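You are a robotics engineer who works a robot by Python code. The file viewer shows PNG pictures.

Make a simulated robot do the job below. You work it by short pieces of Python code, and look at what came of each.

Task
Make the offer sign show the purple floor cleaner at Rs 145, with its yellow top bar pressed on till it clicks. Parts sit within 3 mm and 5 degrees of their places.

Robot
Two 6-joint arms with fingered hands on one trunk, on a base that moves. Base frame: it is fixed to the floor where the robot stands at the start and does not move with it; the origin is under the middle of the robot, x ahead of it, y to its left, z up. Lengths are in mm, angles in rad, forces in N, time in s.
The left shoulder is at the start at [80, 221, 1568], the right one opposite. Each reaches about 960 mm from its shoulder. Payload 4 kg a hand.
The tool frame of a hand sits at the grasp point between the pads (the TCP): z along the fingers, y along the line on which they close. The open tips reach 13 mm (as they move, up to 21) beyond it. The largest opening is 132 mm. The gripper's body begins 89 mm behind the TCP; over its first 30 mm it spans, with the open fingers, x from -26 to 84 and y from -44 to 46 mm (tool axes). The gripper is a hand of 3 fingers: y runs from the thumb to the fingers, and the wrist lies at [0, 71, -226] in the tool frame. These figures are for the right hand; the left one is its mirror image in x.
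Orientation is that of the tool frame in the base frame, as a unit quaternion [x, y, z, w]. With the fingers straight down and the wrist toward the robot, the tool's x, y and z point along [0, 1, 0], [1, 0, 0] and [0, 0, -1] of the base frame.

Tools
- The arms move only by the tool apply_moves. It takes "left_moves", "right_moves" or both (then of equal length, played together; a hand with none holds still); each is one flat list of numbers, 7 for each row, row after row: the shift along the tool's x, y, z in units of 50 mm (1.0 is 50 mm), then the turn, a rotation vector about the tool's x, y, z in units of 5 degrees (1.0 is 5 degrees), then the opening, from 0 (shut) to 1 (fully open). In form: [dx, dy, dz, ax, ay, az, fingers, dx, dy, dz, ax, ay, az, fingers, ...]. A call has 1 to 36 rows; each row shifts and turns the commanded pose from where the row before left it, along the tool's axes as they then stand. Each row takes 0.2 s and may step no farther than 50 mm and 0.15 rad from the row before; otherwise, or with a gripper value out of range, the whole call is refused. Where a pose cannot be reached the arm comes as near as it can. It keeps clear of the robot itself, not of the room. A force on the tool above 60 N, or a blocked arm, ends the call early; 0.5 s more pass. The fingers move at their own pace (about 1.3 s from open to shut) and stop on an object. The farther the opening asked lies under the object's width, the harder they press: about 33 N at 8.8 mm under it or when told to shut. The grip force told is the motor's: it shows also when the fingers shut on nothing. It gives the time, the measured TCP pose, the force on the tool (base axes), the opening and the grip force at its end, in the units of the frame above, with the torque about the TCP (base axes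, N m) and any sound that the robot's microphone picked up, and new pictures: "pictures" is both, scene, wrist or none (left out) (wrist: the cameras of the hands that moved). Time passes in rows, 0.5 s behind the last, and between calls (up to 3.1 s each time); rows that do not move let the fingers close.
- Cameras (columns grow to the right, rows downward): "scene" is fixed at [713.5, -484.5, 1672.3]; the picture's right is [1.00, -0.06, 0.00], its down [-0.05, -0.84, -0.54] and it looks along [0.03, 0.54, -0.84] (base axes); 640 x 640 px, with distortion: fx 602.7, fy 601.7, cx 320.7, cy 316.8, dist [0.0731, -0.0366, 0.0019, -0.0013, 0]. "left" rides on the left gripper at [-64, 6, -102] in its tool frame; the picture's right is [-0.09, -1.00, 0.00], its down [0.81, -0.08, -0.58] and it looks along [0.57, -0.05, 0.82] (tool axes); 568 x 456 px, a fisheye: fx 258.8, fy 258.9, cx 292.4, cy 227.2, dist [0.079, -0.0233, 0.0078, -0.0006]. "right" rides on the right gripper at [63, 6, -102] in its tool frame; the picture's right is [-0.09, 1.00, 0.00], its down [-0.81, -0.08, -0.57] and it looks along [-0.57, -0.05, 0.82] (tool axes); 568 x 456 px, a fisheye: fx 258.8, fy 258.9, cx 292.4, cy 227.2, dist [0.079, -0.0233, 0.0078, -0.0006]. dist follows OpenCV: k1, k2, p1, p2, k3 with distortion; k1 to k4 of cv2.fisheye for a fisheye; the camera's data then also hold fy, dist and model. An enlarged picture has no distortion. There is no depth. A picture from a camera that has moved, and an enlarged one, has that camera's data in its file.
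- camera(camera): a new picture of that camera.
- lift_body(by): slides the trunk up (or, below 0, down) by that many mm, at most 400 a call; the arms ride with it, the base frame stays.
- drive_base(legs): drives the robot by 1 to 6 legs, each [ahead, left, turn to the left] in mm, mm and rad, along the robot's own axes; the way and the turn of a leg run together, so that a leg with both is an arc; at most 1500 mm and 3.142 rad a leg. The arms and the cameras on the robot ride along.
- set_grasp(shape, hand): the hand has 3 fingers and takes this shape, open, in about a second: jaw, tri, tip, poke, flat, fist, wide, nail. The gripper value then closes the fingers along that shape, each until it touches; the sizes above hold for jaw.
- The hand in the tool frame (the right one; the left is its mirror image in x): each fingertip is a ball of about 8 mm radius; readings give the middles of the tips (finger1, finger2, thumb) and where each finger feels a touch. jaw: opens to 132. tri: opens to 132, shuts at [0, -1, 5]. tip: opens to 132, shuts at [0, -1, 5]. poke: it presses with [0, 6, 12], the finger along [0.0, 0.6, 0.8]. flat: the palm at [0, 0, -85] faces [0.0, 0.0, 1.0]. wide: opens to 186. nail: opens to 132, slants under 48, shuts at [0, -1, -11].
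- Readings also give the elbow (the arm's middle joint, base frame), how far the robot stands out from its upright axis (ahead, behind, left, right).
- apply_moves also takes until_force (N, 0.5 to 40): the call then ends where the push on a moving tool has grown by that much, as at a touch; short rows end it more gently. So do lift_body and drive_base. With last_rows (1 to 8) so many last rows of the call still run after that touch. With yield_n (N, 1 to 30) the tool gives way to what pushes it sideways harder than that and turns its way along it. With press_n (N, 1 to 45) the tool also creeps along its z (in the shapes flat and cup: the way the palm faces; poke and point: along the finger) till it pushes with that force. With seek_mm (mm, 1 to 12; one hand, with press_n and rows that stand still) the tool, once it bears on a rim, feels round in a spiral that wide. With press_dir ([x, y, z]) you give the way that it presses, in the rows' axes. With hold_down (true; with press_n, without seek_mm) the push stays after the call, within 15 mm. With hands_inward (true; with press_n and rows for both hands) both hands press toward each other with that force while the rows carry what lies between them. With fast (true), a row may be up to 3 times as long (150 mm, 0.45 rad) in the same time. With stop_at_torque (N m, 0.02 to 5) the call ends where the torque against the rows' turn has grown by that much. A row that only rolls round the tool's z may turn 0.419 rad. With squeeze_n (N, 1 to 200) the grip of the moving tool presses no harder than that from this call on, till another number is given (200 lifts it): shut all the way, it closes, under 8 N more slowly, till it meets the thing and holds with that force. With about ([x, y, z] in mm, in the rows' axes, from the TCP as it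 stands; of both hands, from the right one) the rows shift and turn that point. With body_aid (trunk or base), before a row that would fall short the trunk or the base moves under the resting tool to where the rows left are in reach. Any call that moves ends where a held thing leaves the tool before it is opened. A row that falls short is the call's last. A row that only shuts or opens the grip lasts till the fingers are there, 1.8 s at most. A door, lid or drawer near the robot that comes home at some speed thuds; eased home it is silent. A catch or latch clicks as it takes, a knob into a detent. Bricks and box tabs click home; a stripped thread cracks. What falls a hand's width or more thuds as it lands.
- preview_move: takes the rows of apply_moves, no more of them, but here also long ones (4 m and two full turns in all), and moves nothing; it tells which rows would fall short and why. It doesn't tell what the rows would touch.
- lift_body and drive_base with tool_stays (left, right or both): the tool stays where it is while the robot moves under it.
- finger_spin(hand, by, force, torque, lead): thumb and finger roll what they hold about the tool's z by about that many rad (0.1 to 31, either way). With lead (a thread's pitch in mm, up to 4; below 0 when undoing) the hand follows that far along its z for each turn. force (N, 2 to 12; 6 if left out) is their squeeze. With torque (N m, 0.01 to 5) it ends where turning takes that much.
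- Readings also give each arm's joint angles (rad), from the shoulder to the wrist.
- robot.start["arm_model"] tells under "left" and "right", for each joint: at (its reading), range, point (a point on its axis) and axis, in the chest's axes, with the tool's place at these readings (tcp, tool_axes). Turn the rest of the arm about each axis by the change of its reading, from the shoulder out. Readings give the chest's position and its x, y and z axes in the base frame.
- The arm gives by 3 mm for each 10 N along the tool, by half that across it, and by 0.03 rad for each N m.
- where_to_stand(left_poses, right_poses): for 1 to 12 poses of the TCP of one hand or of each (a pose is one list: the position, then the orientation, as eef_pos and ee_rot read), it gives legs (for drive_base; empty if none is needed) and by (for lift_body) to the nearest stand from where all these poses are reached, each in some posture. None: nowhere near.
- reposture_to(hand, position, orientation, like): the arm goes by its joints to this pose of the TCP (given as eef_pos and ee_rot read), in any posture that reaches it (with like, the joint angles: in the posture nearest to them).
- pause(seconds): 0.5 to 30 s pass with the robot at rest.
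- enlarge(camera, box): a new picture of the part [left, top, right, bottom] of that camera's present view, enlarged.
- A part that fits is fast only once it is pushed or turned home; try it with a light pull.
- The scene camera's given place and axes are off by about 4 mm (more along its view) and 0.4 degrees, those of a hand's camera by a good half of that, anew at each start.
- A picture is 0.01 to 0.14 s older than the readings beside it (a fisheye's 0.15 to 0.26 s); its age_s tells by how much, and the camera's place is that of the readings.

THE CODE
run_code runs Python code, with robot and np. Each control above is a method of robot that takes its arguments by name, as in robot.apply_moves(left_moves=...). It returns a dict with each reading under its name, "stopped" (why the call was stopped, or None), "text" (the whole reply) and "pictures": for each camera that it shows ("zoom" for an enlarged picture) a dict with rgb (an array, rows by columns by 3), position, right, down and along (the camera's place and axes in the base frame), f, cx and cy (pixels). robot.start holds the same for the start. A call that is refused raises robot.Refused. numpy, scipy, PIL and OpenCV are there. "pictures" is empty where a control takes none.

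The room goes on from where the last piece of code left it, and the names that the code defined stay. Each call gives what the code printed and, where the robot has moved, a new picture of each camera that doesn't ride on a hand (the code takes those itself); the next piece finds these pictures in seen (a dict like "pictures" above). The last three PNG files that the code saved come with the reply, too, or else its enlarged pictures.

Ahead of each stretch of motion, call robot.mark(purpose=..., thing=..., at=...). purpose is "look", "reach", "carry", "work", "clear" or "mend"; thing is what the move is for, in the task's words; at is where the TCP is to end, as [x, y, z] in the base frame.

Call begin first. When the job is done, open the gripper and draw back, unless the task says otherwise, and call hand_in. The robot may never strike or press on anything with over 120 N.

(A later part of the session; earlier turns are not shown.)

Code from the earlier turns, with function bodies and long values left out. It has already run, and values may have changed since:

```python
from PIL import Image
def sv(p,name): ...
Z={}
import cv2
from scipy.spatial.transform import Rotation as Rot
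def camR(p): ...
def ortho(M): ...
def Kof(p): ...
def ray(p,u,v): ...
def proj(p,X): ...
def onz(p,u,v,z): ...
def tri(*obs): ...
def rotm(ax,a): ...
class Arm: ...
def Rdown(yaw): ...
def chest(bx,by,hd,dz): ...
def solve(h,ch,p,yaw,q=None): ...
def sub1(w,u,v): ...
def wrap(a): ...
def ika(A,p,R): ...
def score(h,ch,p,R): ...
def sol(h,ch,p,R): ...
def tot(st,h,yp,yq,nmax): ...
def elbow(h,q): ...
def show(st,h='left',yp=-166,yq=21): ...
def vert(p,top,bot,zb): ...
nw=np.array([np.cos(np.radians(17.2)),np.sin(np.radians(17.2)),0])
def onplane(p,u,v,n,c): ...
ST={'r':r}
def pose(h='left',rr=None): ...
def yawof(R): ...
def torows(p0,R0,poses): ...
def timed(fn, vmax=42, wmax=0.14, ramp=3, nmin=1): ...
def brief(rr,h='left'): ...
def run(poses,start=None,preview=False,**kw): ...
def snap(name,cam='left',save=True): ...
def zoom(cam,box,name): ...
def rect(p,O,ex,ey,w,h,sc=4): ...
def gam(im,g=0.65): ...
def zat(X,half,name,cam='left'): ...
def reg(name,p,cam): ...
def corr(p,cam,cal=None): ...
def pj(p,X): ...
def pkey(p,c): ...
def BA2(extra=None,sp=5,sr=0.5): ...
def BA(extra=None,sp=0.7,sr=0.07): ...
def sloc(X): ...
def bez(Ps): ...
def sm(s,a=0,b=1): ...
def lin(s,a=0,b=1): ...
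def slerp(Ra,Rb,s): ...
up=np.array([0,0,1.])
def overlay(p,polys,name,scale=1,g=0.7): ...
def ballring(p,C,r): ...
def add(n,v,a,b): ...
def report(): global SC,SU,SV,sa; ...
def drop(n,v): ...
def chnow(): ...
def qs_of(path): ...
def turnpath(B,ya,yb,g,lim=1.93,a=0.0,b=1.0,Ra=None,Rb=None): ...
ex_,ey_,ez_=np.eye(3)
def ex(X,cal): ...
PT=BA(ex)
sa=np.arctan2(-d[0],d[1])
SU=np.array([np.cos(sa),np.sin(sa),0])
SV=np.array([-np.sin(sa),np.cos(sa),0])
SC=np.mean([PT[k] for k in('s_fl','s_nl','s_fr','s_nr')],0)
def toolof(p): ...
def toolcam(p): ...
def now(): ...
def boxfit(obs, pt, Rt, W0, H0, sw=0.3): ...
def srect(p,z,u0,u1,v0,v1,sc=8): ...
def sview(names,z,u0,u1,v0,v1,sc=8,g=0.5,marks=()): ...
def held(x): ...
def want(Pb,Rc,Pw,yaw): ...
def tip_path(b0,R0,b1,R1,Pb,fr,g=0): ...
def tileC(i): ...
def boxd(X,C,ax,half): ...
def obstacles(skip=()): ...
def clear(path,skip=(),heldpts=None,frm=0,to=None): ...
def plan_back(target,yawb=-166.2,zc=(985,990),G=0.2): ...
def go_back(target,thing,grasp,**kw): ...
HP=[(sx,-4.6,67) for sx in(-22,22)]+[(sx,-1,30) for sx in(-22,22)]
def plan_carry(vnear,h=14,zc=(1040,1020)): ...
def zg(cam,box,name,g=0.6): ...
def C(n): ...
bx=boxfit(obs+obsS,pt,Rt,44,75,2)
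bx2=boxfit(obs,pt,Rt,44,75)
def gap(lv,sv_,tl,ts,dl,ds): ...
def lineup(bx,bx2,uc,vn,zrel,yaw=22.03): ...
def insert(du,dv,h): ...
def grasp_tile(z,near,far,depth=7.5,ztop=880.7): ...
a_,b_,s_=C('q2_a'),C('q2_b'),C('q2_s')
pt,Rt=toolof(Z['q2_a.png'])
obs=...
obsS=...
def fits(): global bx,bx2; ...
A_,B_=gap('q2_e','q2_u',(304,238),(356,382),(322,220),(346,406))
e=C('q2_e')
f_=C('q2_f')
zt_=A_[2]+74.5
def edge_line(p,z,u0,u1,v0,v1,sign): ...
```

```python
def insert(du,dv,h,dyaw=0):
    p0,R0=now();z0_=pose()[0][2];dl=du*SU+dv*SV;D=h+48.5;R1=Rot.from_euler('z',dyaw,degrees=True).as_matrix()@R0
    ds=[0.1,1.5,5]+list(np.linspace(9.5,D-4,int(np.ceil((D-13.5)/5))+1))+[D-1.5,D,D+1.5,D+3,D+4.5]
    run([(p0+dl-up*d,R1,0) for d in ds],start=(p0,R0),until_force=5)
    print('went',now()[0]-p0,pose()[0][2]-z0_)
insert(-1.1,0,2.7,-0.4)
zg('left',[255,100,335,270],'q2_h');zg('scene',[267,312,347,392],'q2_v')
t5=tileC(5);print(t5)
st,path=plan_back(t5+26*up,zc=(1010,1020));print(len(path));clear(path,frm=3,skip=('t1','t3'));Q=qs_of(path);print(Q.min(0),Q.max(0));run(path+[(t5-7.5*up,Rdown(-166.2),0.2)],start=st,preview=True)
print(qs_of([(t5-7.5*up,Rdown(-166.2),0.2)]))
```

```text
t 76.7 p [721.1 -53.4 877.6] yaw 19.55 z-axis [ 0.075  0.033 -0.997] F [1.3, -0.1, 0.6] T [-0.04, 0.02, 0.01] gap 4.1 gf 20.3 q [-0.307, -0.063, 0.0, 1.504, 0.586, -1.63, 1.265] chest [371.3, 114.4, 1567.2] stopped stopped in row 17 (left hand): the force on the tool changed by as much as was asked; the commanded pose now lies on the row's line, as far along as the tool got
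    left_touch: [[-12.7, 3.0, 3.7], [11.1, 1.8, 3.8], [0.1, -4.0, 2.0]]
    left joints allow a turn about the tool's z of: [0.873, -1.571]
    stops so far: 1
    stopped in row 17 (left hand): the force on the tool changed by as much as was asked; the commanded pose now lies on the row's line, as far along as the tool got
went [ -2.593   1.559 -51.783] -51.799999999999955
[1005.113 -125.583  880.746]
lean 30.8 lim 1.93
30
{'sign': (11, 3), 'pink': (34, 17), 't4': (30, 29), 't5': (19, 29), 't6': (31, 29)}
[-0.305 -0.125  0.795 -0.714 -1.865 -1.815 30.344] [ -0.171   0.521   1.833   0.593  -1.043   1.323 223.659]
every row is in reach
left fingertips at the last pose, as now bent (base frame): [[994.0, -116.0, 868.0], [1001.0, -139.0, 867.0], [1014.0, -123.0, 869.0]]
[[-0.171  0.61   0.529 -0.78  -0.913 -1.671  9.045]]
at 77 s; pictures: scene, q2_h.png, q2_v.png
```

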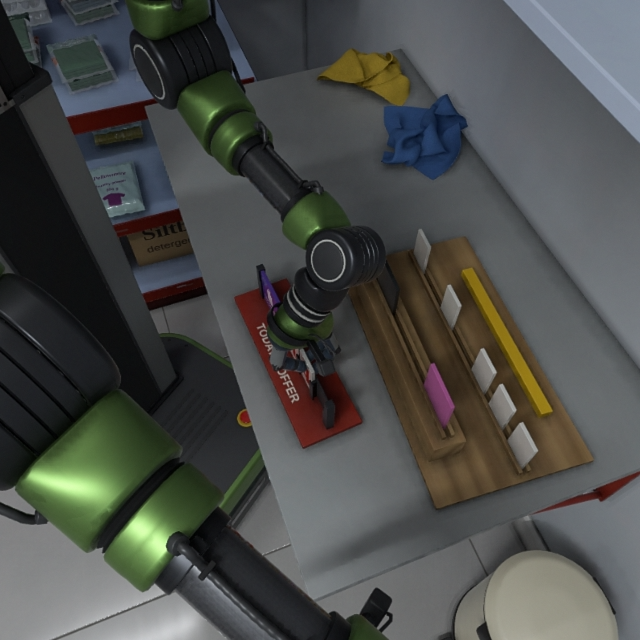

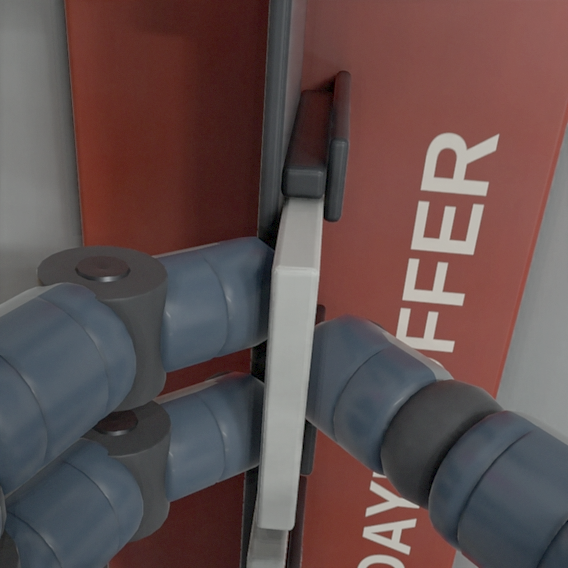

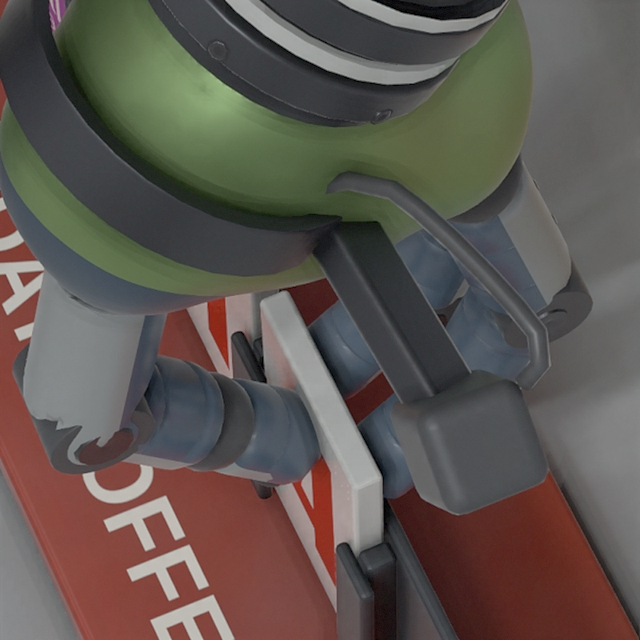

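```python
go_back(t5+26*up,'digit tile 5',t5-7*up,zc=(1005,1015))
zg('left',[220,90,370,290],'p12_a');zg('scene',[250,300,360,430],'s12')
```

```text
lean 30.3 lim 1.93
{'sign': (11, 3), 'pink': (31, 17), 't4': (30, 28), 't5': (19, 28), 't6': (31, 28)}
t 79.0 p [720.8 -51.8 907.6] yaw 19.55 z-axis [ 0.075  0.033 -0.997] F [0.0, 0.8, -0.1] T [0.02, 0.0, 0.01] gap 26.6 gf 0.1 q [-0.305, -0.077, 0.0, 1.607, 0.592, -1.703, 1.312] chest [370.9, 114.6, 1567.3] stopped None
    left joints allow a turn about the tool's z of: [0.524, -1.571]
    stops so far: 1
t 84.5 p [1003.4 -126.   906. ] yaw -166.19 z-axis [-0.002  0.007 -1.   ] F [0.4, -0.3, 0.3] T [0.0, 0.0, -0.03] gap 26.6 gf 0.0 q [-0.175, 0.513, 0.0, 0.792, -0.709, -1.04, -1.803] chest [371.1, 113.7, 1568.0] stopped None
    left joints allow a turn about the tool's z of: [0.873, -0.524]
    stops so far: 1
target [1005.113 -125.583  906.746] now [1006.174 -127.606  904.771]
at 84 s; pictures: scene, p12_a.png, s12.png
```

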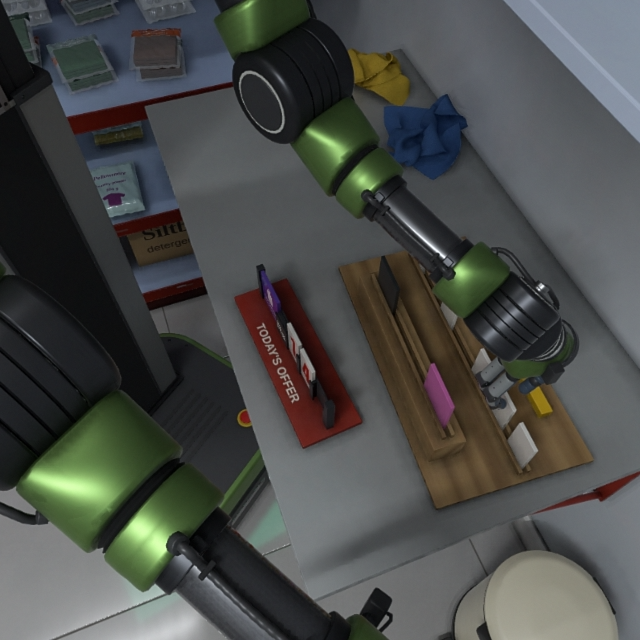

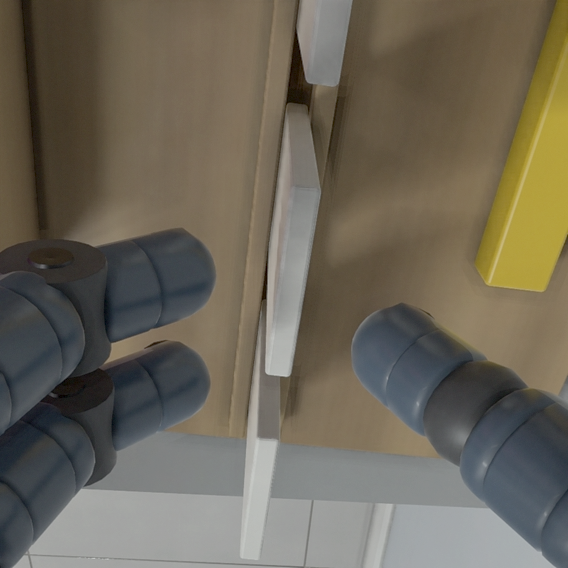

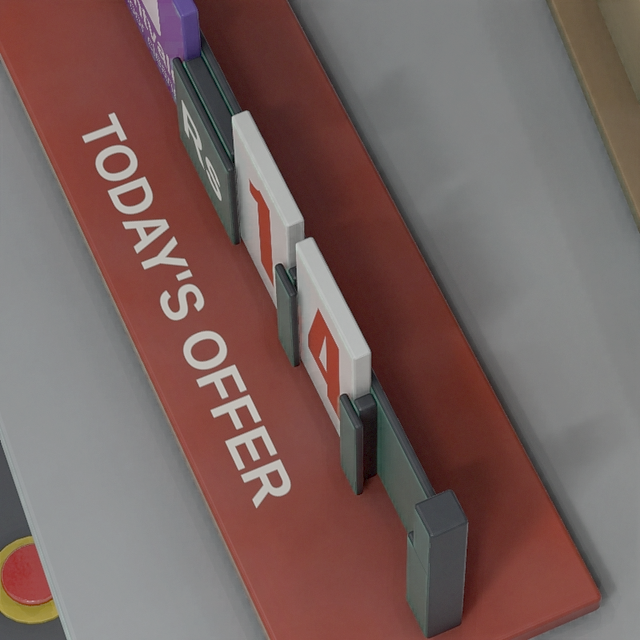

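```python
grasp_tile(Z['p12_a.png'],(307,187),(278,376))
zg('left',[220,90,370,290],'p13_a')
PbT=np.array([-21.5,-4.5,67])
st,path=plan_carry(-126.5,h=39,zc=(1075,1050))
print(len(path));clear(path,skip=('t1','t3','t5'),heldpts=HP,frm=2);Q=qs_of(path);print(Q.min(0),Q.max(0));run(path,start=st,preview=True)
for p,Rm,g in path[-7:]: print([sloc(p+Rm@h).round() for h in HP[:2]])
```

```text
top edge in tool [-23.385  -2.344  24.686] [19.644 -0.933 24.686] 43.05179279581518
t 88.0 p [1007.3 -123.7  872.8] yaw -166.19 z-axis [-0.003 -0.    -1.   ] F [-0.8, 0.1, 0.2] T [-0.04, 0.07, -0.04] gap 2.6 gf 20.2 q [-0.164, 0.593, 0.0, 0.55, -0.777, -0.908, -1.679] chest [371.1, 113.4, 1568.0] stopped None
    left_touch: [[-11.5, 4.9, 4.6], [10.8, 3.8, 4.9], [0.6, -2.3, 2.6]]
    left joints allow a turn about the tool's z of: [0.873, -0.175]
    stops so far: 1
target [1008.609 -124.91   872.597]
lean 37.0 lim 1.93
30
{'sign': (9, 29), 'pink': (29, 13), 't4': (17, 4), 't6': (18, 2)}
[-0.337 -0.085  0.57  -0.758 -1.869 -1.792 11.497] [ -0.16    0.599   1.914   0.613  -0.927   1.469 245.177]
every row is in reach
left fingertips at the last pose, as now bent (base frame): [[750.0, -105.0, 958.0], [740.0, -83.0, 958.0], [729.0, -101.0, 958.0]]
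[array([  33., -171.,  142.]), array([  59., -138.,  128.])]
[array([  25., -164.,  133.]), array([  46., -127.,  120.])]
[array([  18., -156.,  123.]), array([  34., -117.,  112.])]
[array([  12., -148.,  113.]), array([  23., -106.,  104.])]
[array([   7., -140.,  103.]), array([ 14., -97.,  97.])]
[array([   3., -131.,   92.]), array([  5., -87.,  90.])]
[array([   1., -127.,   87.]), array([  1., -83.,  87.])]
at 88 s; pictures: scene, p13_a.png
```

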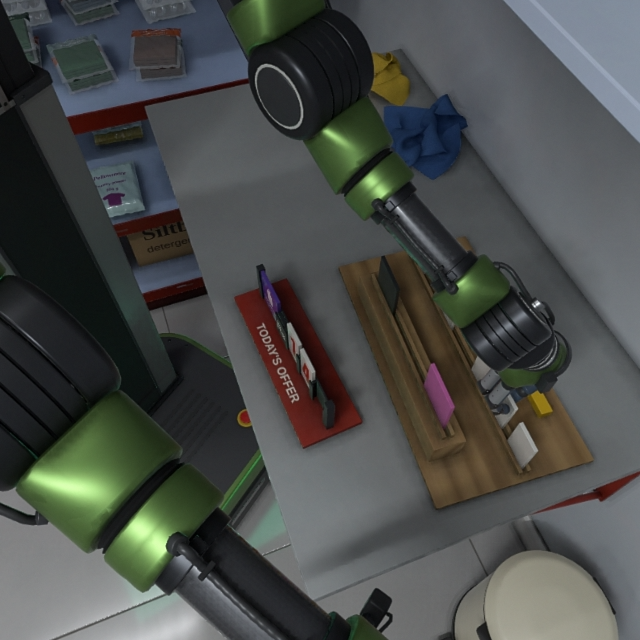

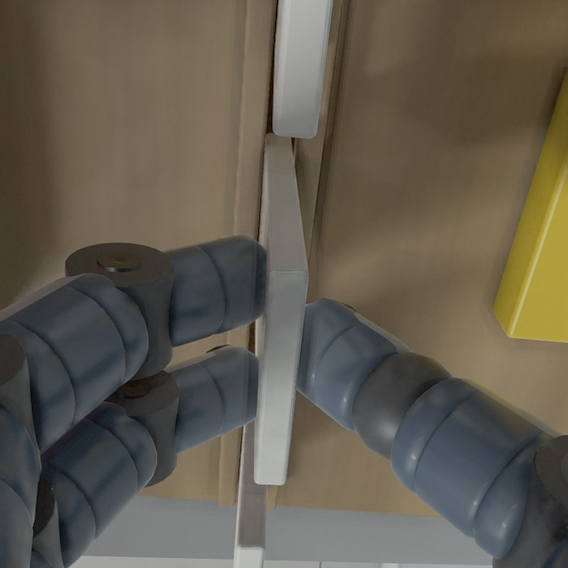

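```python
robot.mark(purpose='carry',thing='digit tile 5',at=[float(x) for x in path[-1][0]-87*up])
run(path,start=st);print('target',path[-1][0],'now',now()[0])
zg('left',[255,100,335,270],'q3_a');zg('left',[267,97,337,167],'q3_b');zg('scene',[287,325,357,410],'q3_s')
```

```text
t 94.5 p [735.6 -95.9 962.4] yaw 21.72 z-axis [ 0.086  0.024 -0.996] F [0.0, 0.2, -0.4] T [-0.01, 0.0, -0.02] gap 2.6 gf 19.9 q [-0.344, 0.014, 0.0, 1.674, 0.609, -1.778, 1.456] chest [370.8, 114.4, 1568.1] stopped None
    left_touch: [[-12.4, 5.4, 3.1], [11.2, 3.9, 5.6], [0.1, -1.4, 3.6]]
    left joints allow a turn about the tool's z of: [0.349, -1.396]
    stops so far: 1
target [738.331 -99.718 964.153] now [735.591 -97.669 963.358]
at 95 s; pictures: scene, q3_a.png, q3_b.png, q3_s.png
```

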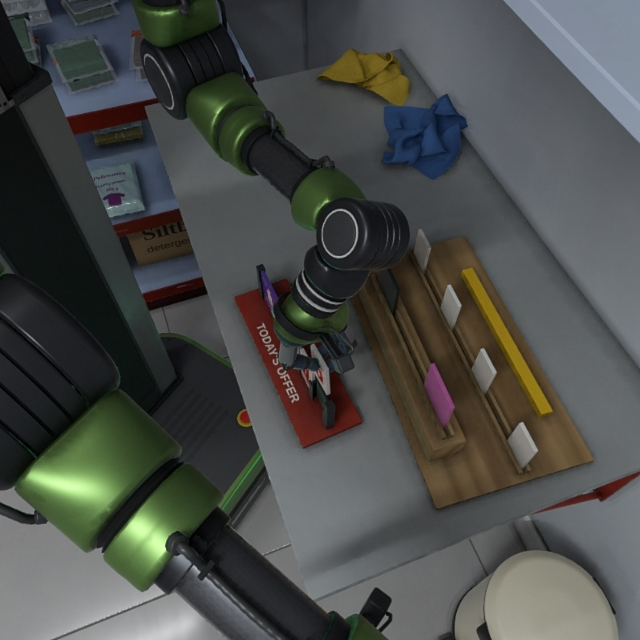

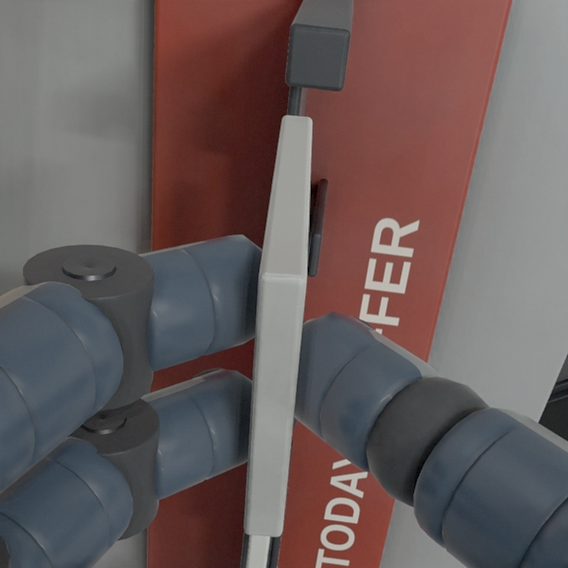

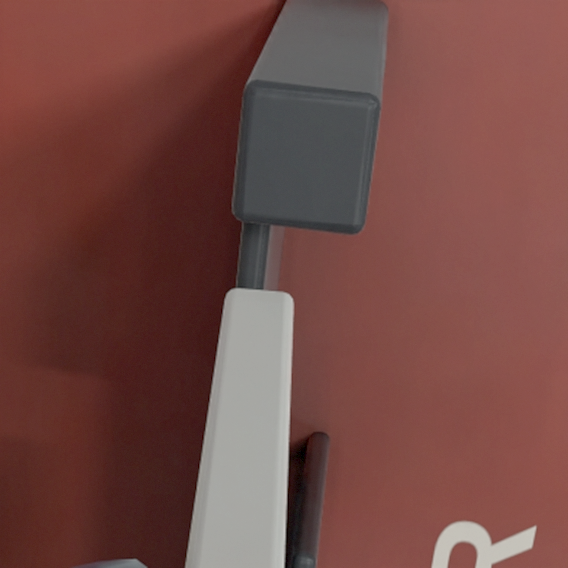

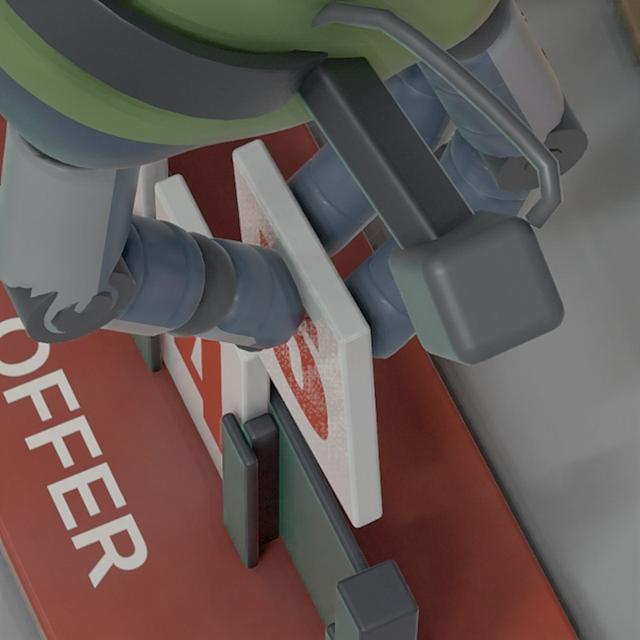

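```python
a_,b_,s_=C('q3_a'),C('q3_b'),C('q3_s')
pt,Rt=toolof(Z['q3_a.png'])
obs=[(a_,(-1,-1,0),307,278),(a_,(-1,1,0),259,275),(a_,(1,-1,0),282,537),(a_,(1,1,0),244,534),(b_,(-1,-1,1),295,293),(b_,(-1,1,1),226,287)]
obsS=[(s_,(-1,-1,0),343,340),(s_,(-1,1,0),371,330),(s_,(1,-1,0),232,149),(s_,(1,1,0),260,138),(s_,(-1,-1,1),354,529),(s_,(-1,1,1),382,517)]
fits()
A_,B_=gap('q3_b','q3_s',(260,290),(368,523),(297,228),(364,570))
print('post',[sloc(onz(b_,*uv,B_[2])) for uv in[(232,215),(362,228),(244,88),(381,102)]])
Image.fromarray(sview(['q3_a'],B_[2]-29,-12,12,-135,5,8)).save('o.png')
print('base edges',[sloc(onz(a_,*uv,B_[2]-78)).round(2) for uv in[(157,2),(147,560),(512,2),(428,360)]])
```

```text
box [ 0.03  1.87 -9.36  2.73 -0.55 -1.62 43.33  5.9  75.54  0.15  0.61] cost 4.4
box [ 0.86  1.77 -8.17  2.67 -0.85 -1.58 43.99  6.   74.99  0.    0.  ] cost 0.8
[-22.393  -1.101  65.896] [   3.111 -125.102   87.974] dir 23.272254112326035 down 0.043613738517694296 -0.019518536415284088
[-22.281  -1.083  66.416] [   3.176 -124.994   87.457] dir 23.21465415628737 down 0.04480507998215546 -0.024782155326310763
tile [   2.847 -125.164   89.38 ] [0.4, 0.4] divider [   0.693 -128.071   76.371] [0.27, 0.27] diff [ 2.153  2.907 13.009]
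post [array([   6.983, -128.67 ,   76.371]), array([  -5.037, -128.937,   76.371]), array([   7.031, -139.3  ,   76.371]), array([  -5.195, -139.523,   76.371])]
base edges [array([  50.5 , -130.65,   -1.63]), array([51.27, 88.17, -1.63]), array([ -48.92, -141.43,   -1.63]), array([-48.81, -27.33,  -1.63])]
at 95 s; pictures: o.png
```

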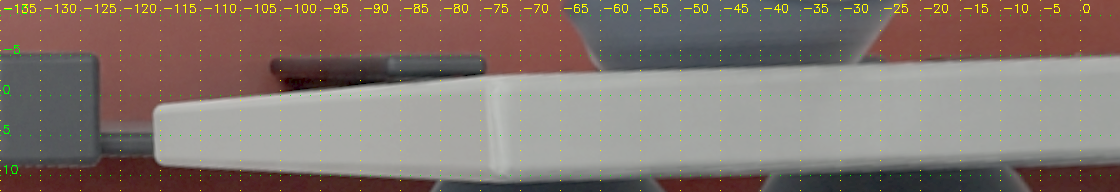

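```python
lineup(bx,bx2,0.95,-127.1,79.0,yaw=21.35)
zg('left',[255,100,335,270],'q3_f');zg('left',[275,105,330,160],'q3_e');zg('scene',[302,365,342,415],'q3_u')
```

```text
shift [-2.194 -2.052 -8.715]
t 96.2 p [ 739.  -100.8  953.7] yaw 20.03 z-axis [ 0.039  0.029 -0.999] F [0.6, 0.1, 0.1] T [-0.05, 0.01, 0.01] gap 2.6 gf 20.0 q [-0.321, 0.051, 0.0, 1.597, 0.641, -1.798, 1.41] chest [370.9, 114.2, 1568.1] stopped None
    left_touch: [[-11.8, 4.5, 4.7], [11.2, 3.5, 5.3], [-1.1, -2.0, 4.8]]
    left joints allow a turn about the tool's z of: [0.349, -1.571]
    stops so far: 1
at 96 s; pictures: scene, q3_f.png, q3_e.png, q3_u.png
```

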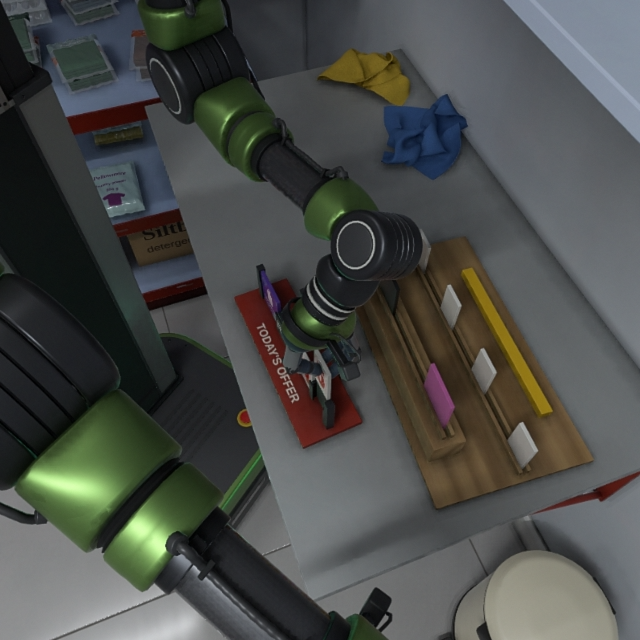

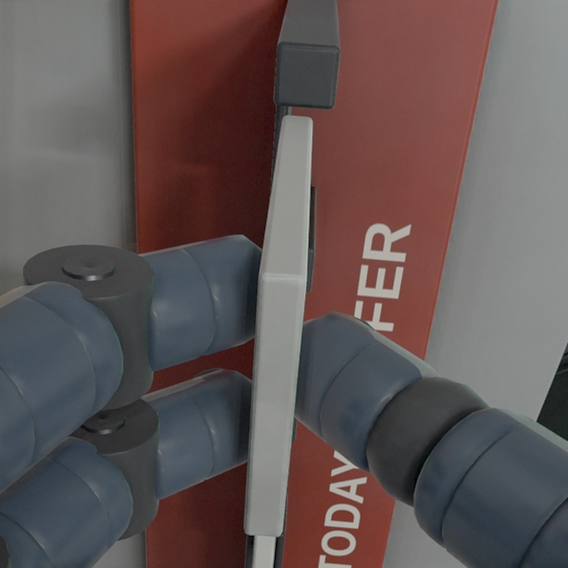

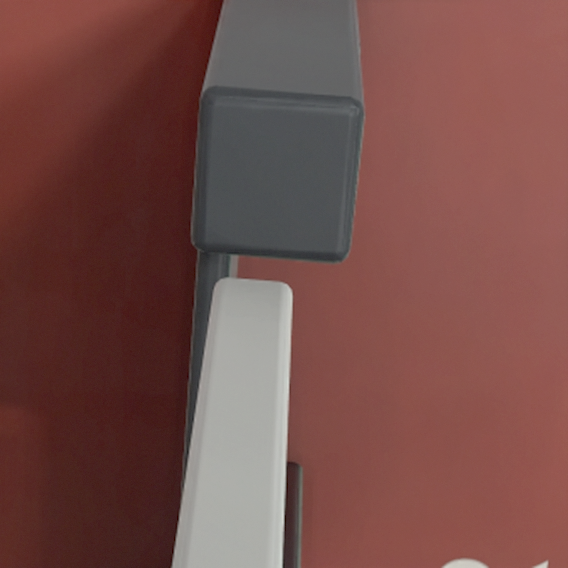

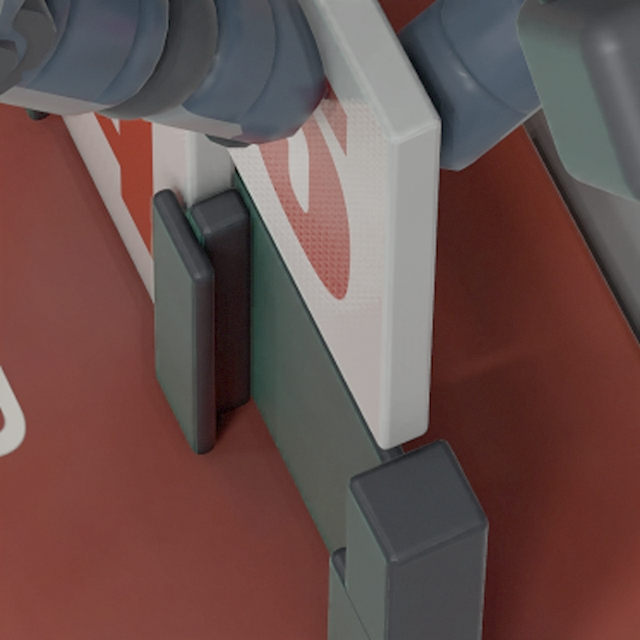

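```python
A_,B_=gap('q3_e','q3_u',(254,280),(405,442),(270,257),(397,459))
e=C('q3_e');print('tile u',sloc(onz(e,213,289,A_[2])),sloc(onz(e,293,295,A_[2])),'post u',sloc(onz(e,191,240,B_[2])),sloc(onz(e,350,251,B_[2])))
f_=C('q3_f');zt_=A_[2]+73.5
print('top',sloc(onz(f_,283,276,zt_)),sloc(onz(f_,263,535,zt_)))
print('base edges',[sloc(onz(f_,*uv,B_[2]-78)).round(2) for uv in[(130,2),(146,560),(498,2),(424,360)]])
print('plate outer',[sloc(onz(e,*uv,B_[2]-30)).round(2) for uv in[(197,256),(183,490)]],'lip outer',sloc(onz(f_,314,280,B_[2]-30)))
```

```text
tile [   1.751 -127.798   78.956] [0.03, 0.03] divider [   0.497 -129.048   77.766] [0.33, 0.33] diff [1.254 1.249 1.19 ]
tile u [   4.845 -126.906   78.956] [  -1.3   -126.968   78.956] post u [   6.814 -130.052   77.766] [  -5.327 -130.24    77.766]
top [   1.543 -127.106  152.456] [  1.378 -83.178 152.456]
base edges [array([  50.43, -133.89,   -0.23]), array([50.75, 77.53, -0.23]), array([ -48.71, -141.44,   -0.23]), array([-48.35, -30.35,  -0.23])]
plate outer [array([   7.24, -121.57,   47.77]), array([   7.08, -100.04,   47.77])] lip outer [ -5.906 -78.778  47.766]
at 96 s; pictures: none, as the robot has not moved
```

```python
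insert(-1.05,-0.4,30.2,-0.2)
zg('left',[255,100,335,270],'q3_h');zg('scene',[277,335,367,435],'q3_v')
```

```text
t 101.0 p [737.3 -99.5 875.3] yaw 19.61 z-axis [ 0.039  0.031 -0.999] F [-1.6, 4.7, 0.2] T [-0.01, 0.01, 0.01] gap 3.0 gf 19.7 q [-0.325, 0.089, 0.0, 1.323, 0.62, -1.613, 1.271] chest [370.6, 114.7, 1568.0] stopped stopped in row 22 (left hand): the force on the tool changed by as much as was asked; the commanded pose now lies on the row's line, as far along as the tool got
    left_touch: [[-11.4, 4.2, 4.1], [11.2, 4.5, 4.8], [0.0, -2.4, 4.0]]
    left joints allow a turn about the tool's z of: [1.047, -1.571]
    stops so far: 1
    stopped in row 22 (left hand): the force on the tool changed by as much as was asked; the commanded pose now lies on the row's line, as far along as the tool got
went [ -0.078  -1.191 -78.203] -78.40000000000009
at 101 s; pictures: scene, q3_h.png, q3_v.png
```

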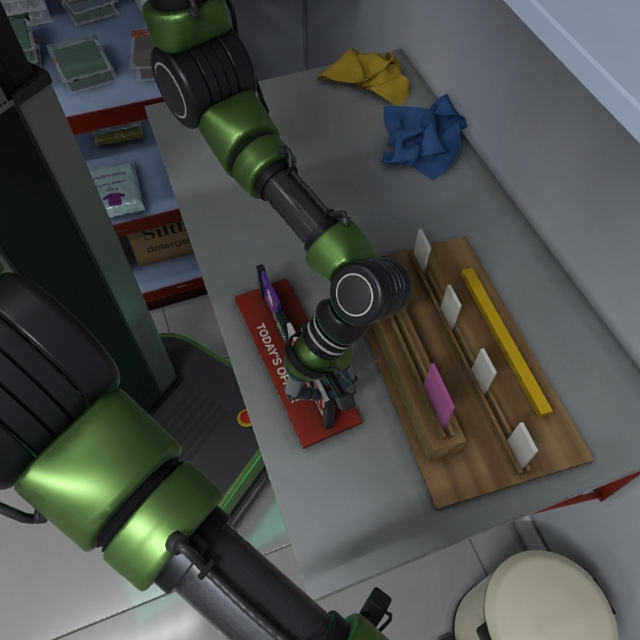

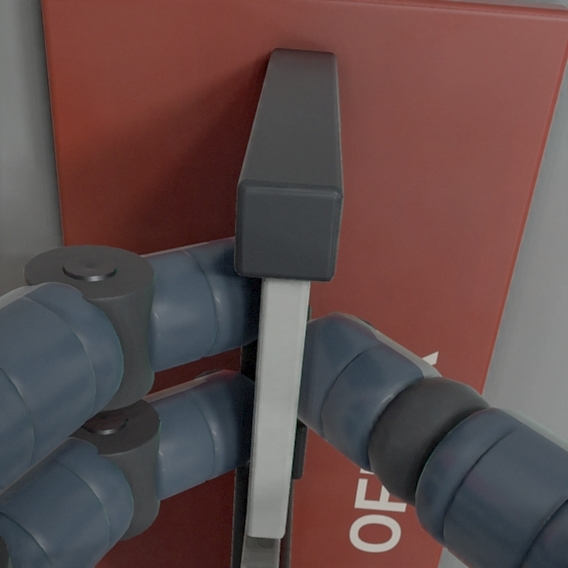

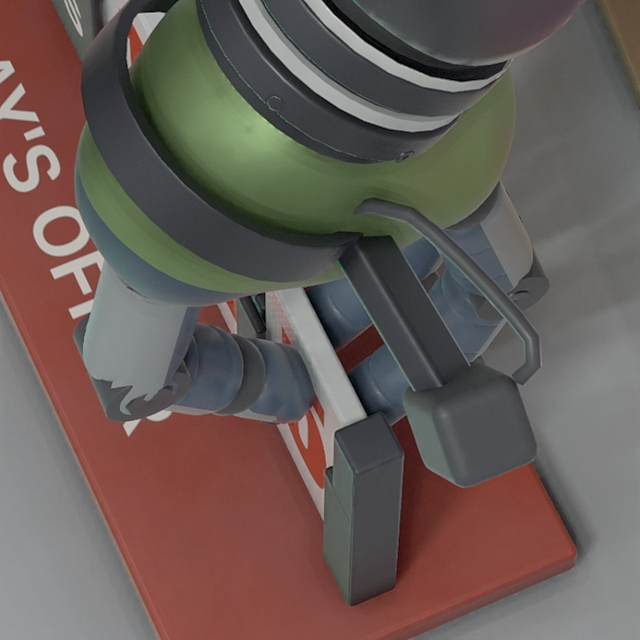

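```python
barC=np.mean([PT[k] for k in('bar_nl','bar_fl','bar_nr','bar_fr')],0)
d=PT['bar_nl']+PT['bar_fl']-PT['bar_nr']-PT['bar_fr'];print(barC,np.linalg.norm(d)/2,np.degrees(np.arctan2(-d[0],d[1])),PT['bd_fr'][2])
def plan_back(target,yawb=-166.2,zc=(985,990),G=0.2,G2=None,k2=0.93):
    p0,R0=now();pl=p0+30*up;ya=yawof(R0)
    c1=pl+(target-pl)*0.22;c1[2]=zc[0];c2=pl+(target-pl)*k2;c2[2]=zc[1]
    fn=turnpath(bez([pl,c1,c2,target]),ya,yawb,lambda s:G+((G2 or G)-G)*sm(s,0.3,0.8),Ra=R0)
    return (p0,R0),[(p0,R0,G),(p0+6*up,R0,G),(p0+17*up,R0,G),(pl,R0,G)]+timed(fn,wmax=0.145,ramp=2)
kw=dict(zc=(1010,1030),G2=0.32,k2=1.0,yawb=-166.1)
st,path=plan_back(barC+24*up,**kw);print(len(path));clear(path,frm=3,skip=('t1','t3','t5'));Q=qs_of(path);print(Q.min(0),Q.max(0))
g=[(barC-2*up,Rdown(-166.1),0.32)];run(path+g,start=st,preview=True);print(qs_of(g))
```

```text
[1045.92    12.236  821.639] 286.18302227590976 13.863420570003994 805.752879347279
lean 30.2 lim 1.93
30
{'sign': (12, 3), 't2': (22, 29), 't4': (22, 29)}
[-0.322 -0.055  0.785 -0.728 -1.889 -1.951 29.358] [  0.089   0.406   1.787   0.625  -0.79    1.332 211.875]
every row is in reach
left fingertips at the last pose, as now bent (base frame): [[1033.0, 22.0, 814.0], [1039.0, -1.0, 813.0], [1053.0, 15.0, 815.0]]
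[[ 0.089  0.489  0.556 -0.807 -0.683 -1.803 10.663]]
at 101 s; pictures: scene
```

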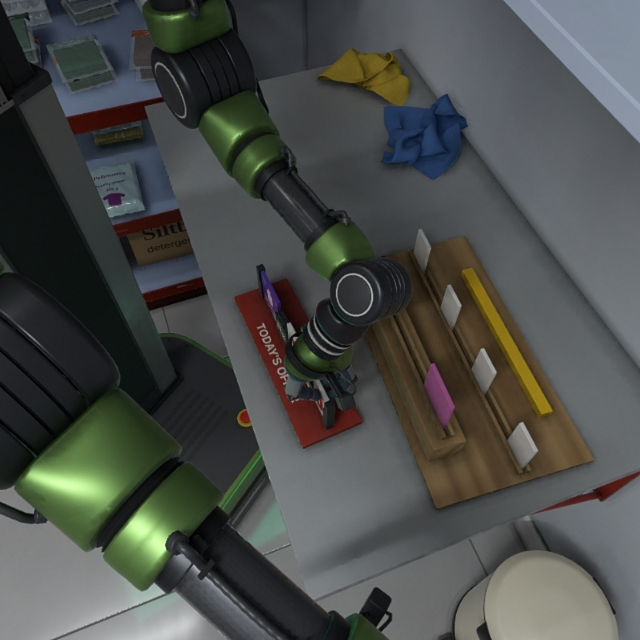

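```python
go_back(barC+24*up,'yellow top bar',barC-2*up,**kw)
zg('scene',[235,255,375,450],'s14');zg('left',[215,0,385,330],'p14_a');zg('left',[245,280,315,380],'p14_b');snap('l14',save=False)
```

```text
lean 30.2 lim 1.93
{'sign': (12, 3), 't2': (22, 29), 't3': (9, 29), 't4': (22, 29)}
t 103.6 p [ 737.3 -100.6  905.7] yaw 19.77 z-axis [ 0.04   0.028 -0.999] F [-0.2, -0.1, 0.2] T [0.02, -0.01, 0.0] gap 26.3 gf 0.0 q [-0.325, 0.066, 0.0, 1.44, 0.625, -1.686, 1.325] chest [370.8, 114.3, 1568.1] stopped None
    left joints allow a turn about the tool's z of: [0.698, -1.571]
    stops so far: 1
t 109.4 p [1046.4   13.5  845.1] yaw -166.03 z-axis [-0.003 -0.    -1.   ] F [0.8, -0.6, -0.3] T [0.0, 0.0, -0.01] gap 39.3 gf 0.0 q [0.091, 0.398, 0.0, 0.784, -0.702, -0.78, -1.943] chest [370.5, 115.1, 1567.8] stopped None
    left joints allow a turn about the tool's z of: [0.524, -0.524]
    stops so far: 1
target [1045.92    12.236  845.639] now [1046.552   11.411  844.287]
at 109 s; pictures: scene, s14.png, p14_a.png, p14_b.png
```

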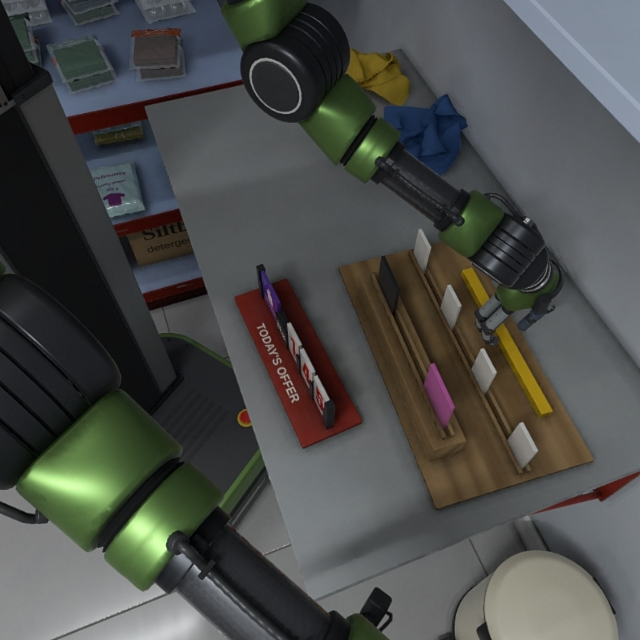

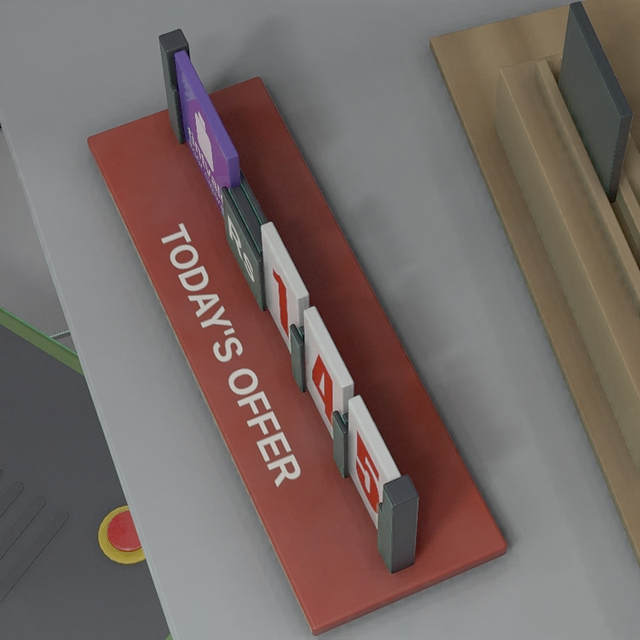

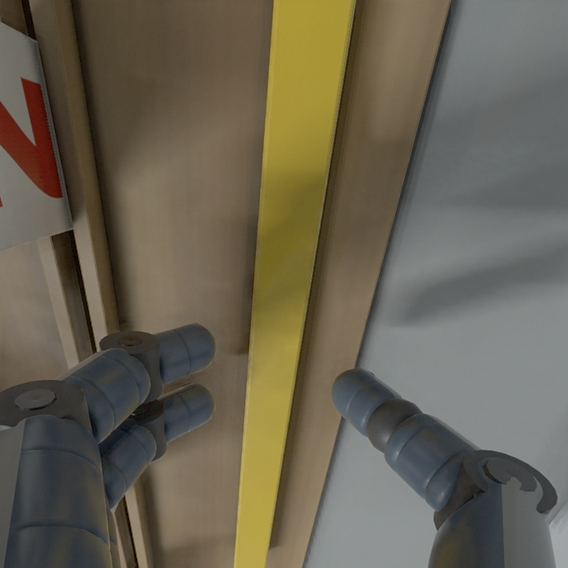

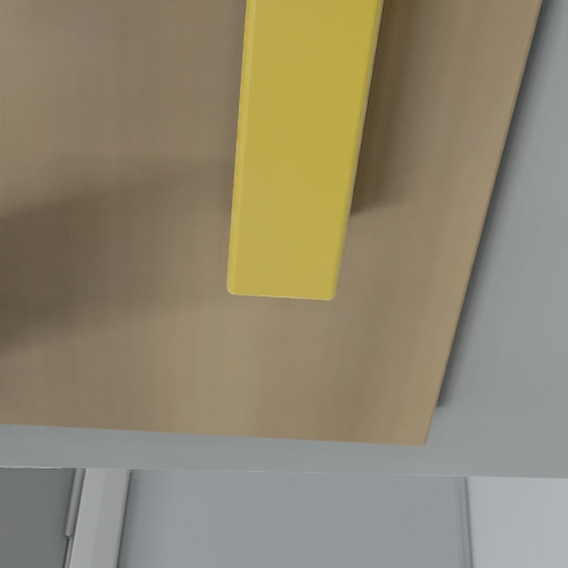

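```python
ta=toolcam(Z['p14_a.png']);tb=toolcam(Z['p14_b.png']);p0,R0=toolof(Z['p14_a.png'])
h=(p0[2]+pose()[0][2])/2-barC[2];print(h)
for uv in[(273,2),(355,2),(235,566),(267,566)]: print(onplane(ta,*uv,ez_,h+0.5))
for uv in[(226,294),(335,300),(280,297)]: print(onplane(tb,*uv,ez_,h))
print('board corner',onplane(tb,426,445,ez_,h+16))
w=zg('left',[120,0,500,40],'p14_w');print({a:b for a,b in w.items() if a in('f','cx','cy')})
zg('scene',[505,375,565,435],'s14_bar');zg('scene',[440,245,500,305],'s14_barL')
```

```text
23.05459639104174
[-95.707   9.366  23.555]
[-97.541 -10.223  23.555]
[139.847   9.342  23.555]
[138.02  -10.328  23.555]
[144.846  10.033  23.055]
[144.932  -9.238  23.055]
[144.897   0.509  23.055]
board corner [227.066 -36.748  39.055]
{'f': 240.7, 'cx': 243.8, 'cy': 516.0}
at 109 s; pictures: p14_w.png, s14_bar.png, s14_barL.png
```

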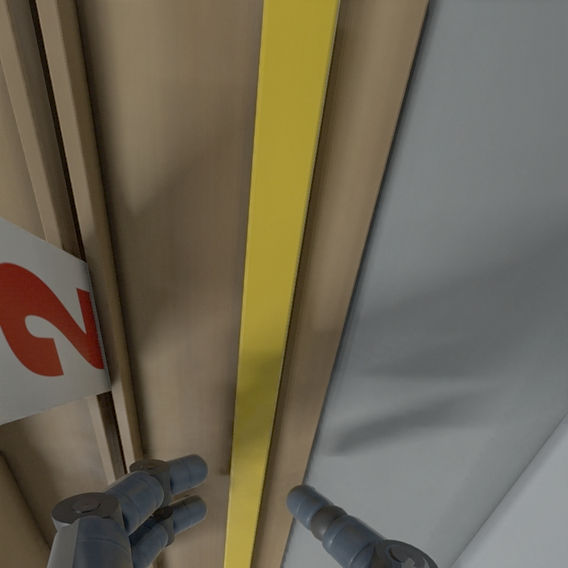

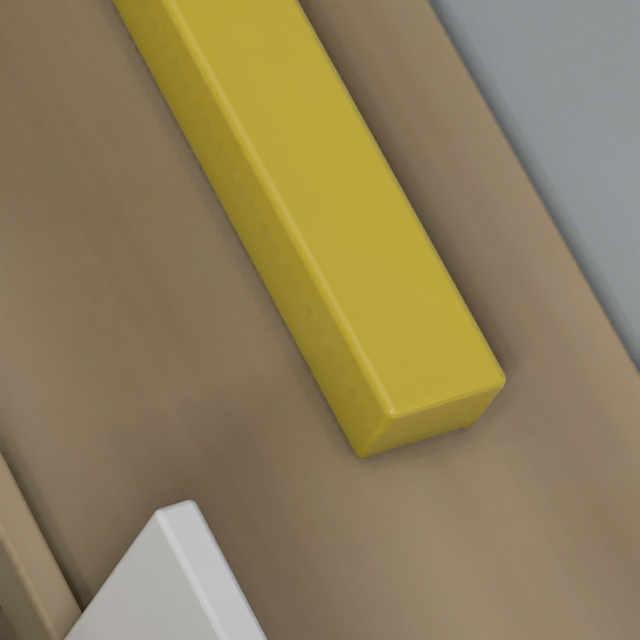

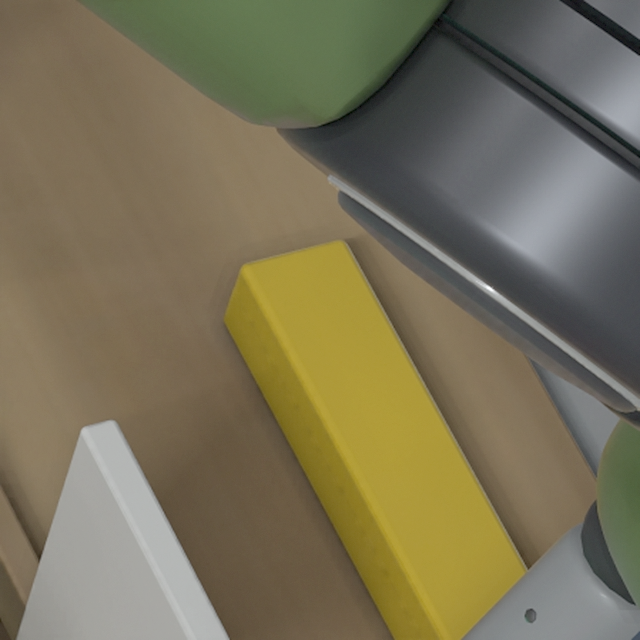

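```python
p0,R0=now();R1=Rdown(-166.05);p1=p0+R0@np.array([1.2,-0.8,0])-24.3*up
path=[(p0+(p1-p0)*np.array([a,a,b]),slerp(R0,R1,a),0.32) for a,b in[(0.7,0.3),(1,0.72),(1,0.95),(1,1)]]+[(p1,R1,0.0)]
run(path,start=(p0,R0),squeeze_n=200);print(ST['r']['left_fingertips'])
zg('left',[215,0,385,370],'p15_a');zg('scene',[505,375,565,435],'s15_bar')
HB=[(x,y,z) for x in np.linspace(-144,144,25) for y in(-10,10) for z in(-2,15)]
p0,R0=now();pl=p0+24*up
ph=SC+0.4*SU+0*SV+(78+10+14.5)*up
def plan_bar(zc,k=(0.0,0.8),a=0.12):
    c1=pl+(ph-pl)*k[0];c1[2]=zc[0];c2=pl+(ph-pl)*k[1];c2[2]=zc[1]
    fn=turnpath(bez([pl,c1,c2,ph]),yawof(R0),21.6,0,Ra=R0,a=a,b=0.92)
    return [(p0+4*up,R0,0),(p0+12*up,R0,0),(pl,R0,0)]+timed(fn,wmax=0.145,ramp=2)
path=plan_bar((1090,1080));print(len(path));clear(path,skip=('t1','t3','t5'),heldpts=HB,frm=2);Q=qs_of(path);print(Q.min(0),Q.max(0))
for p,Rm,g in path: 
    E=np.array([p+Rm@[x,0,15] for x in(-144,144)]);print(p.round(),round(yawof(Rm)),E.round().ravel(),(E@nw).max().round())
```

```text
t 111.4 p [1050.2   11.1  822.7] yaw -166.19 z-axis [ 0.013  0.    -1.   ] F [1.8, 1.0, 7.1] T [0.08, -0.18, 0.02] gap 24.8 gf 0.1 q [0.089, 0.482, 0.0, 0.567, -0.826, -0.677, -1.787] chest [370.0, 115.4, 1567.8] stopped None
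    left_touch: [-, -, [-0.9, -23.8, 15.0]]
    left joints allow a turn about the tool's z of: [0.524, -0.175]
    stops so far: 1
[[-11.7, 20.1, 5.2], [11.9, 20.4, 4.3], [-0.1, -22.6, 5.2]]
lean 37.0 lim 1.93
32
{'sign': (10, 31), 'black': (7, 11), 't4': (38, 2)}
[-0.195 -0.307  0.578 -0.803 -1.926 -2.078 12.058] [  0.087   0.489   2.103   0.681  -0.694   1.268 298.124]
[1051.   10.  826.] -166 [1016.  149.  810. 1086. -130.  812.] 1015.0
[1051.   10.  834.] -166 [1016.  149.  818. 1086. -130.  820.] 1015.0
[1051.   10.  846.] -166 [1016.  149.  830. 1086. -130.  832.] 1015.0
[1050.   10.  867.] -166 [1016.  149.  850. 1085. -130.  853.] 1015.0
[1044.    9.  908.] -166 [1010.  149.  886. 1079. -131.  899.] 1009.0
[1036.    9.  934.] -161 [ 992.  144.  907. 1083. -128.  932.] 997.0
[1028.    9.  951.] -153 [ 967.  136.  917. 1093. -120.  955.] 1009.0
[1019.    9.  966.] -145 [ 944.  125.  924. 1101. -110.  978.] 1019.0
[1009.    8.  979.] -137 [ 921.  111.  929. 1105.  -98. 1000.] 1027.0
[998.   8. 991.] -130 [ 899.   96.  933. 1106.  -84. 1020.] 1032.0
[ 986.    8. 1001.] -122 [ 878.   78.  936. 1104.  -68. 1038.] 1035.0
[ 974.    7. 1010.] -115 [ 859.   59.  939. 1099.  -51. 1054.] 1035.0
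[ 960.    7. 1018.] -109 [ 841.   39.  942. 1091.  -32. 1066.] 1033.0
[ 946.    6. 1024.] -102 [ 824.   18.  947. 1080.  -13. 1074.] 1028.0
[ 931.    6. 1028.] -95 [ 808.   -3.  952. 1067.    7. 1078.] 1021.0
[ 916.    5. 1032.] -89 [ 794.  -24.  960. 1052.   26. 1078.] 1012.0
[ 901.    5. 1034.] -82 [ 781.  -44.  968. 1034.   44. 1074.] 1001.0
[ 885.    4. 1034.] -74 [ 769.  -62.  978. 1014.   60. 1066.] 987.0
[ 869.    4. 1034.] -65 [ 758.  -79.  989.  993.   76. 1054.] 971.0
[ 853.    3. 1031.] -56 [ 750.  -94. 1000.  969.   89. 1039.] 952.0
[ 837.    3. 1028.] -46 [ 743. -106. 1011.  944.  100. 1021.] 931.0
[ 821.    2. 1023.] -36 [ 738. -117. 1021.  917.  109. 1002.] 908.0
[ 806.    2. 1018.] -26 [ 736. -125. 1028.  888.  116.  983.] 882.0
[ 791.    1. 1011.] -18 [ 737. -131. 1032.  857.  122.  965.] 855.0
[ 778.    1. 1003.] -10 [ 739. -136. 1031.  826.  126.  948.] 826.0
[764.   0. 994.] -4 [ 744. -139. 1027.  794.  129.  934.] 796.0
[752.  -0. 984.] 3 [ 751. -141. 1017.  761.  131.  923.] 766.0
[741.  -0. 973.] 9 [ 758. -141. 1004.  730.  132.  915.] 736.0
[731.  -1. 962.] 15 [ 766. -139.  986.  700.  130.  909.] 707.0
[721.  -1. 950.] 22 [ 774. -135.  965.  672.  127.  905.] 699.0
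[706.  -2. 925.] 22 [ 760. -136.  921.  654.  131.  900.] 685.0
[700.  -2. 912.] 22 [ 753. -136.  897.  647.  132.  897.] 680.0
at 111 s; pictures: scene, p15_a.png, s15_bar.png
```

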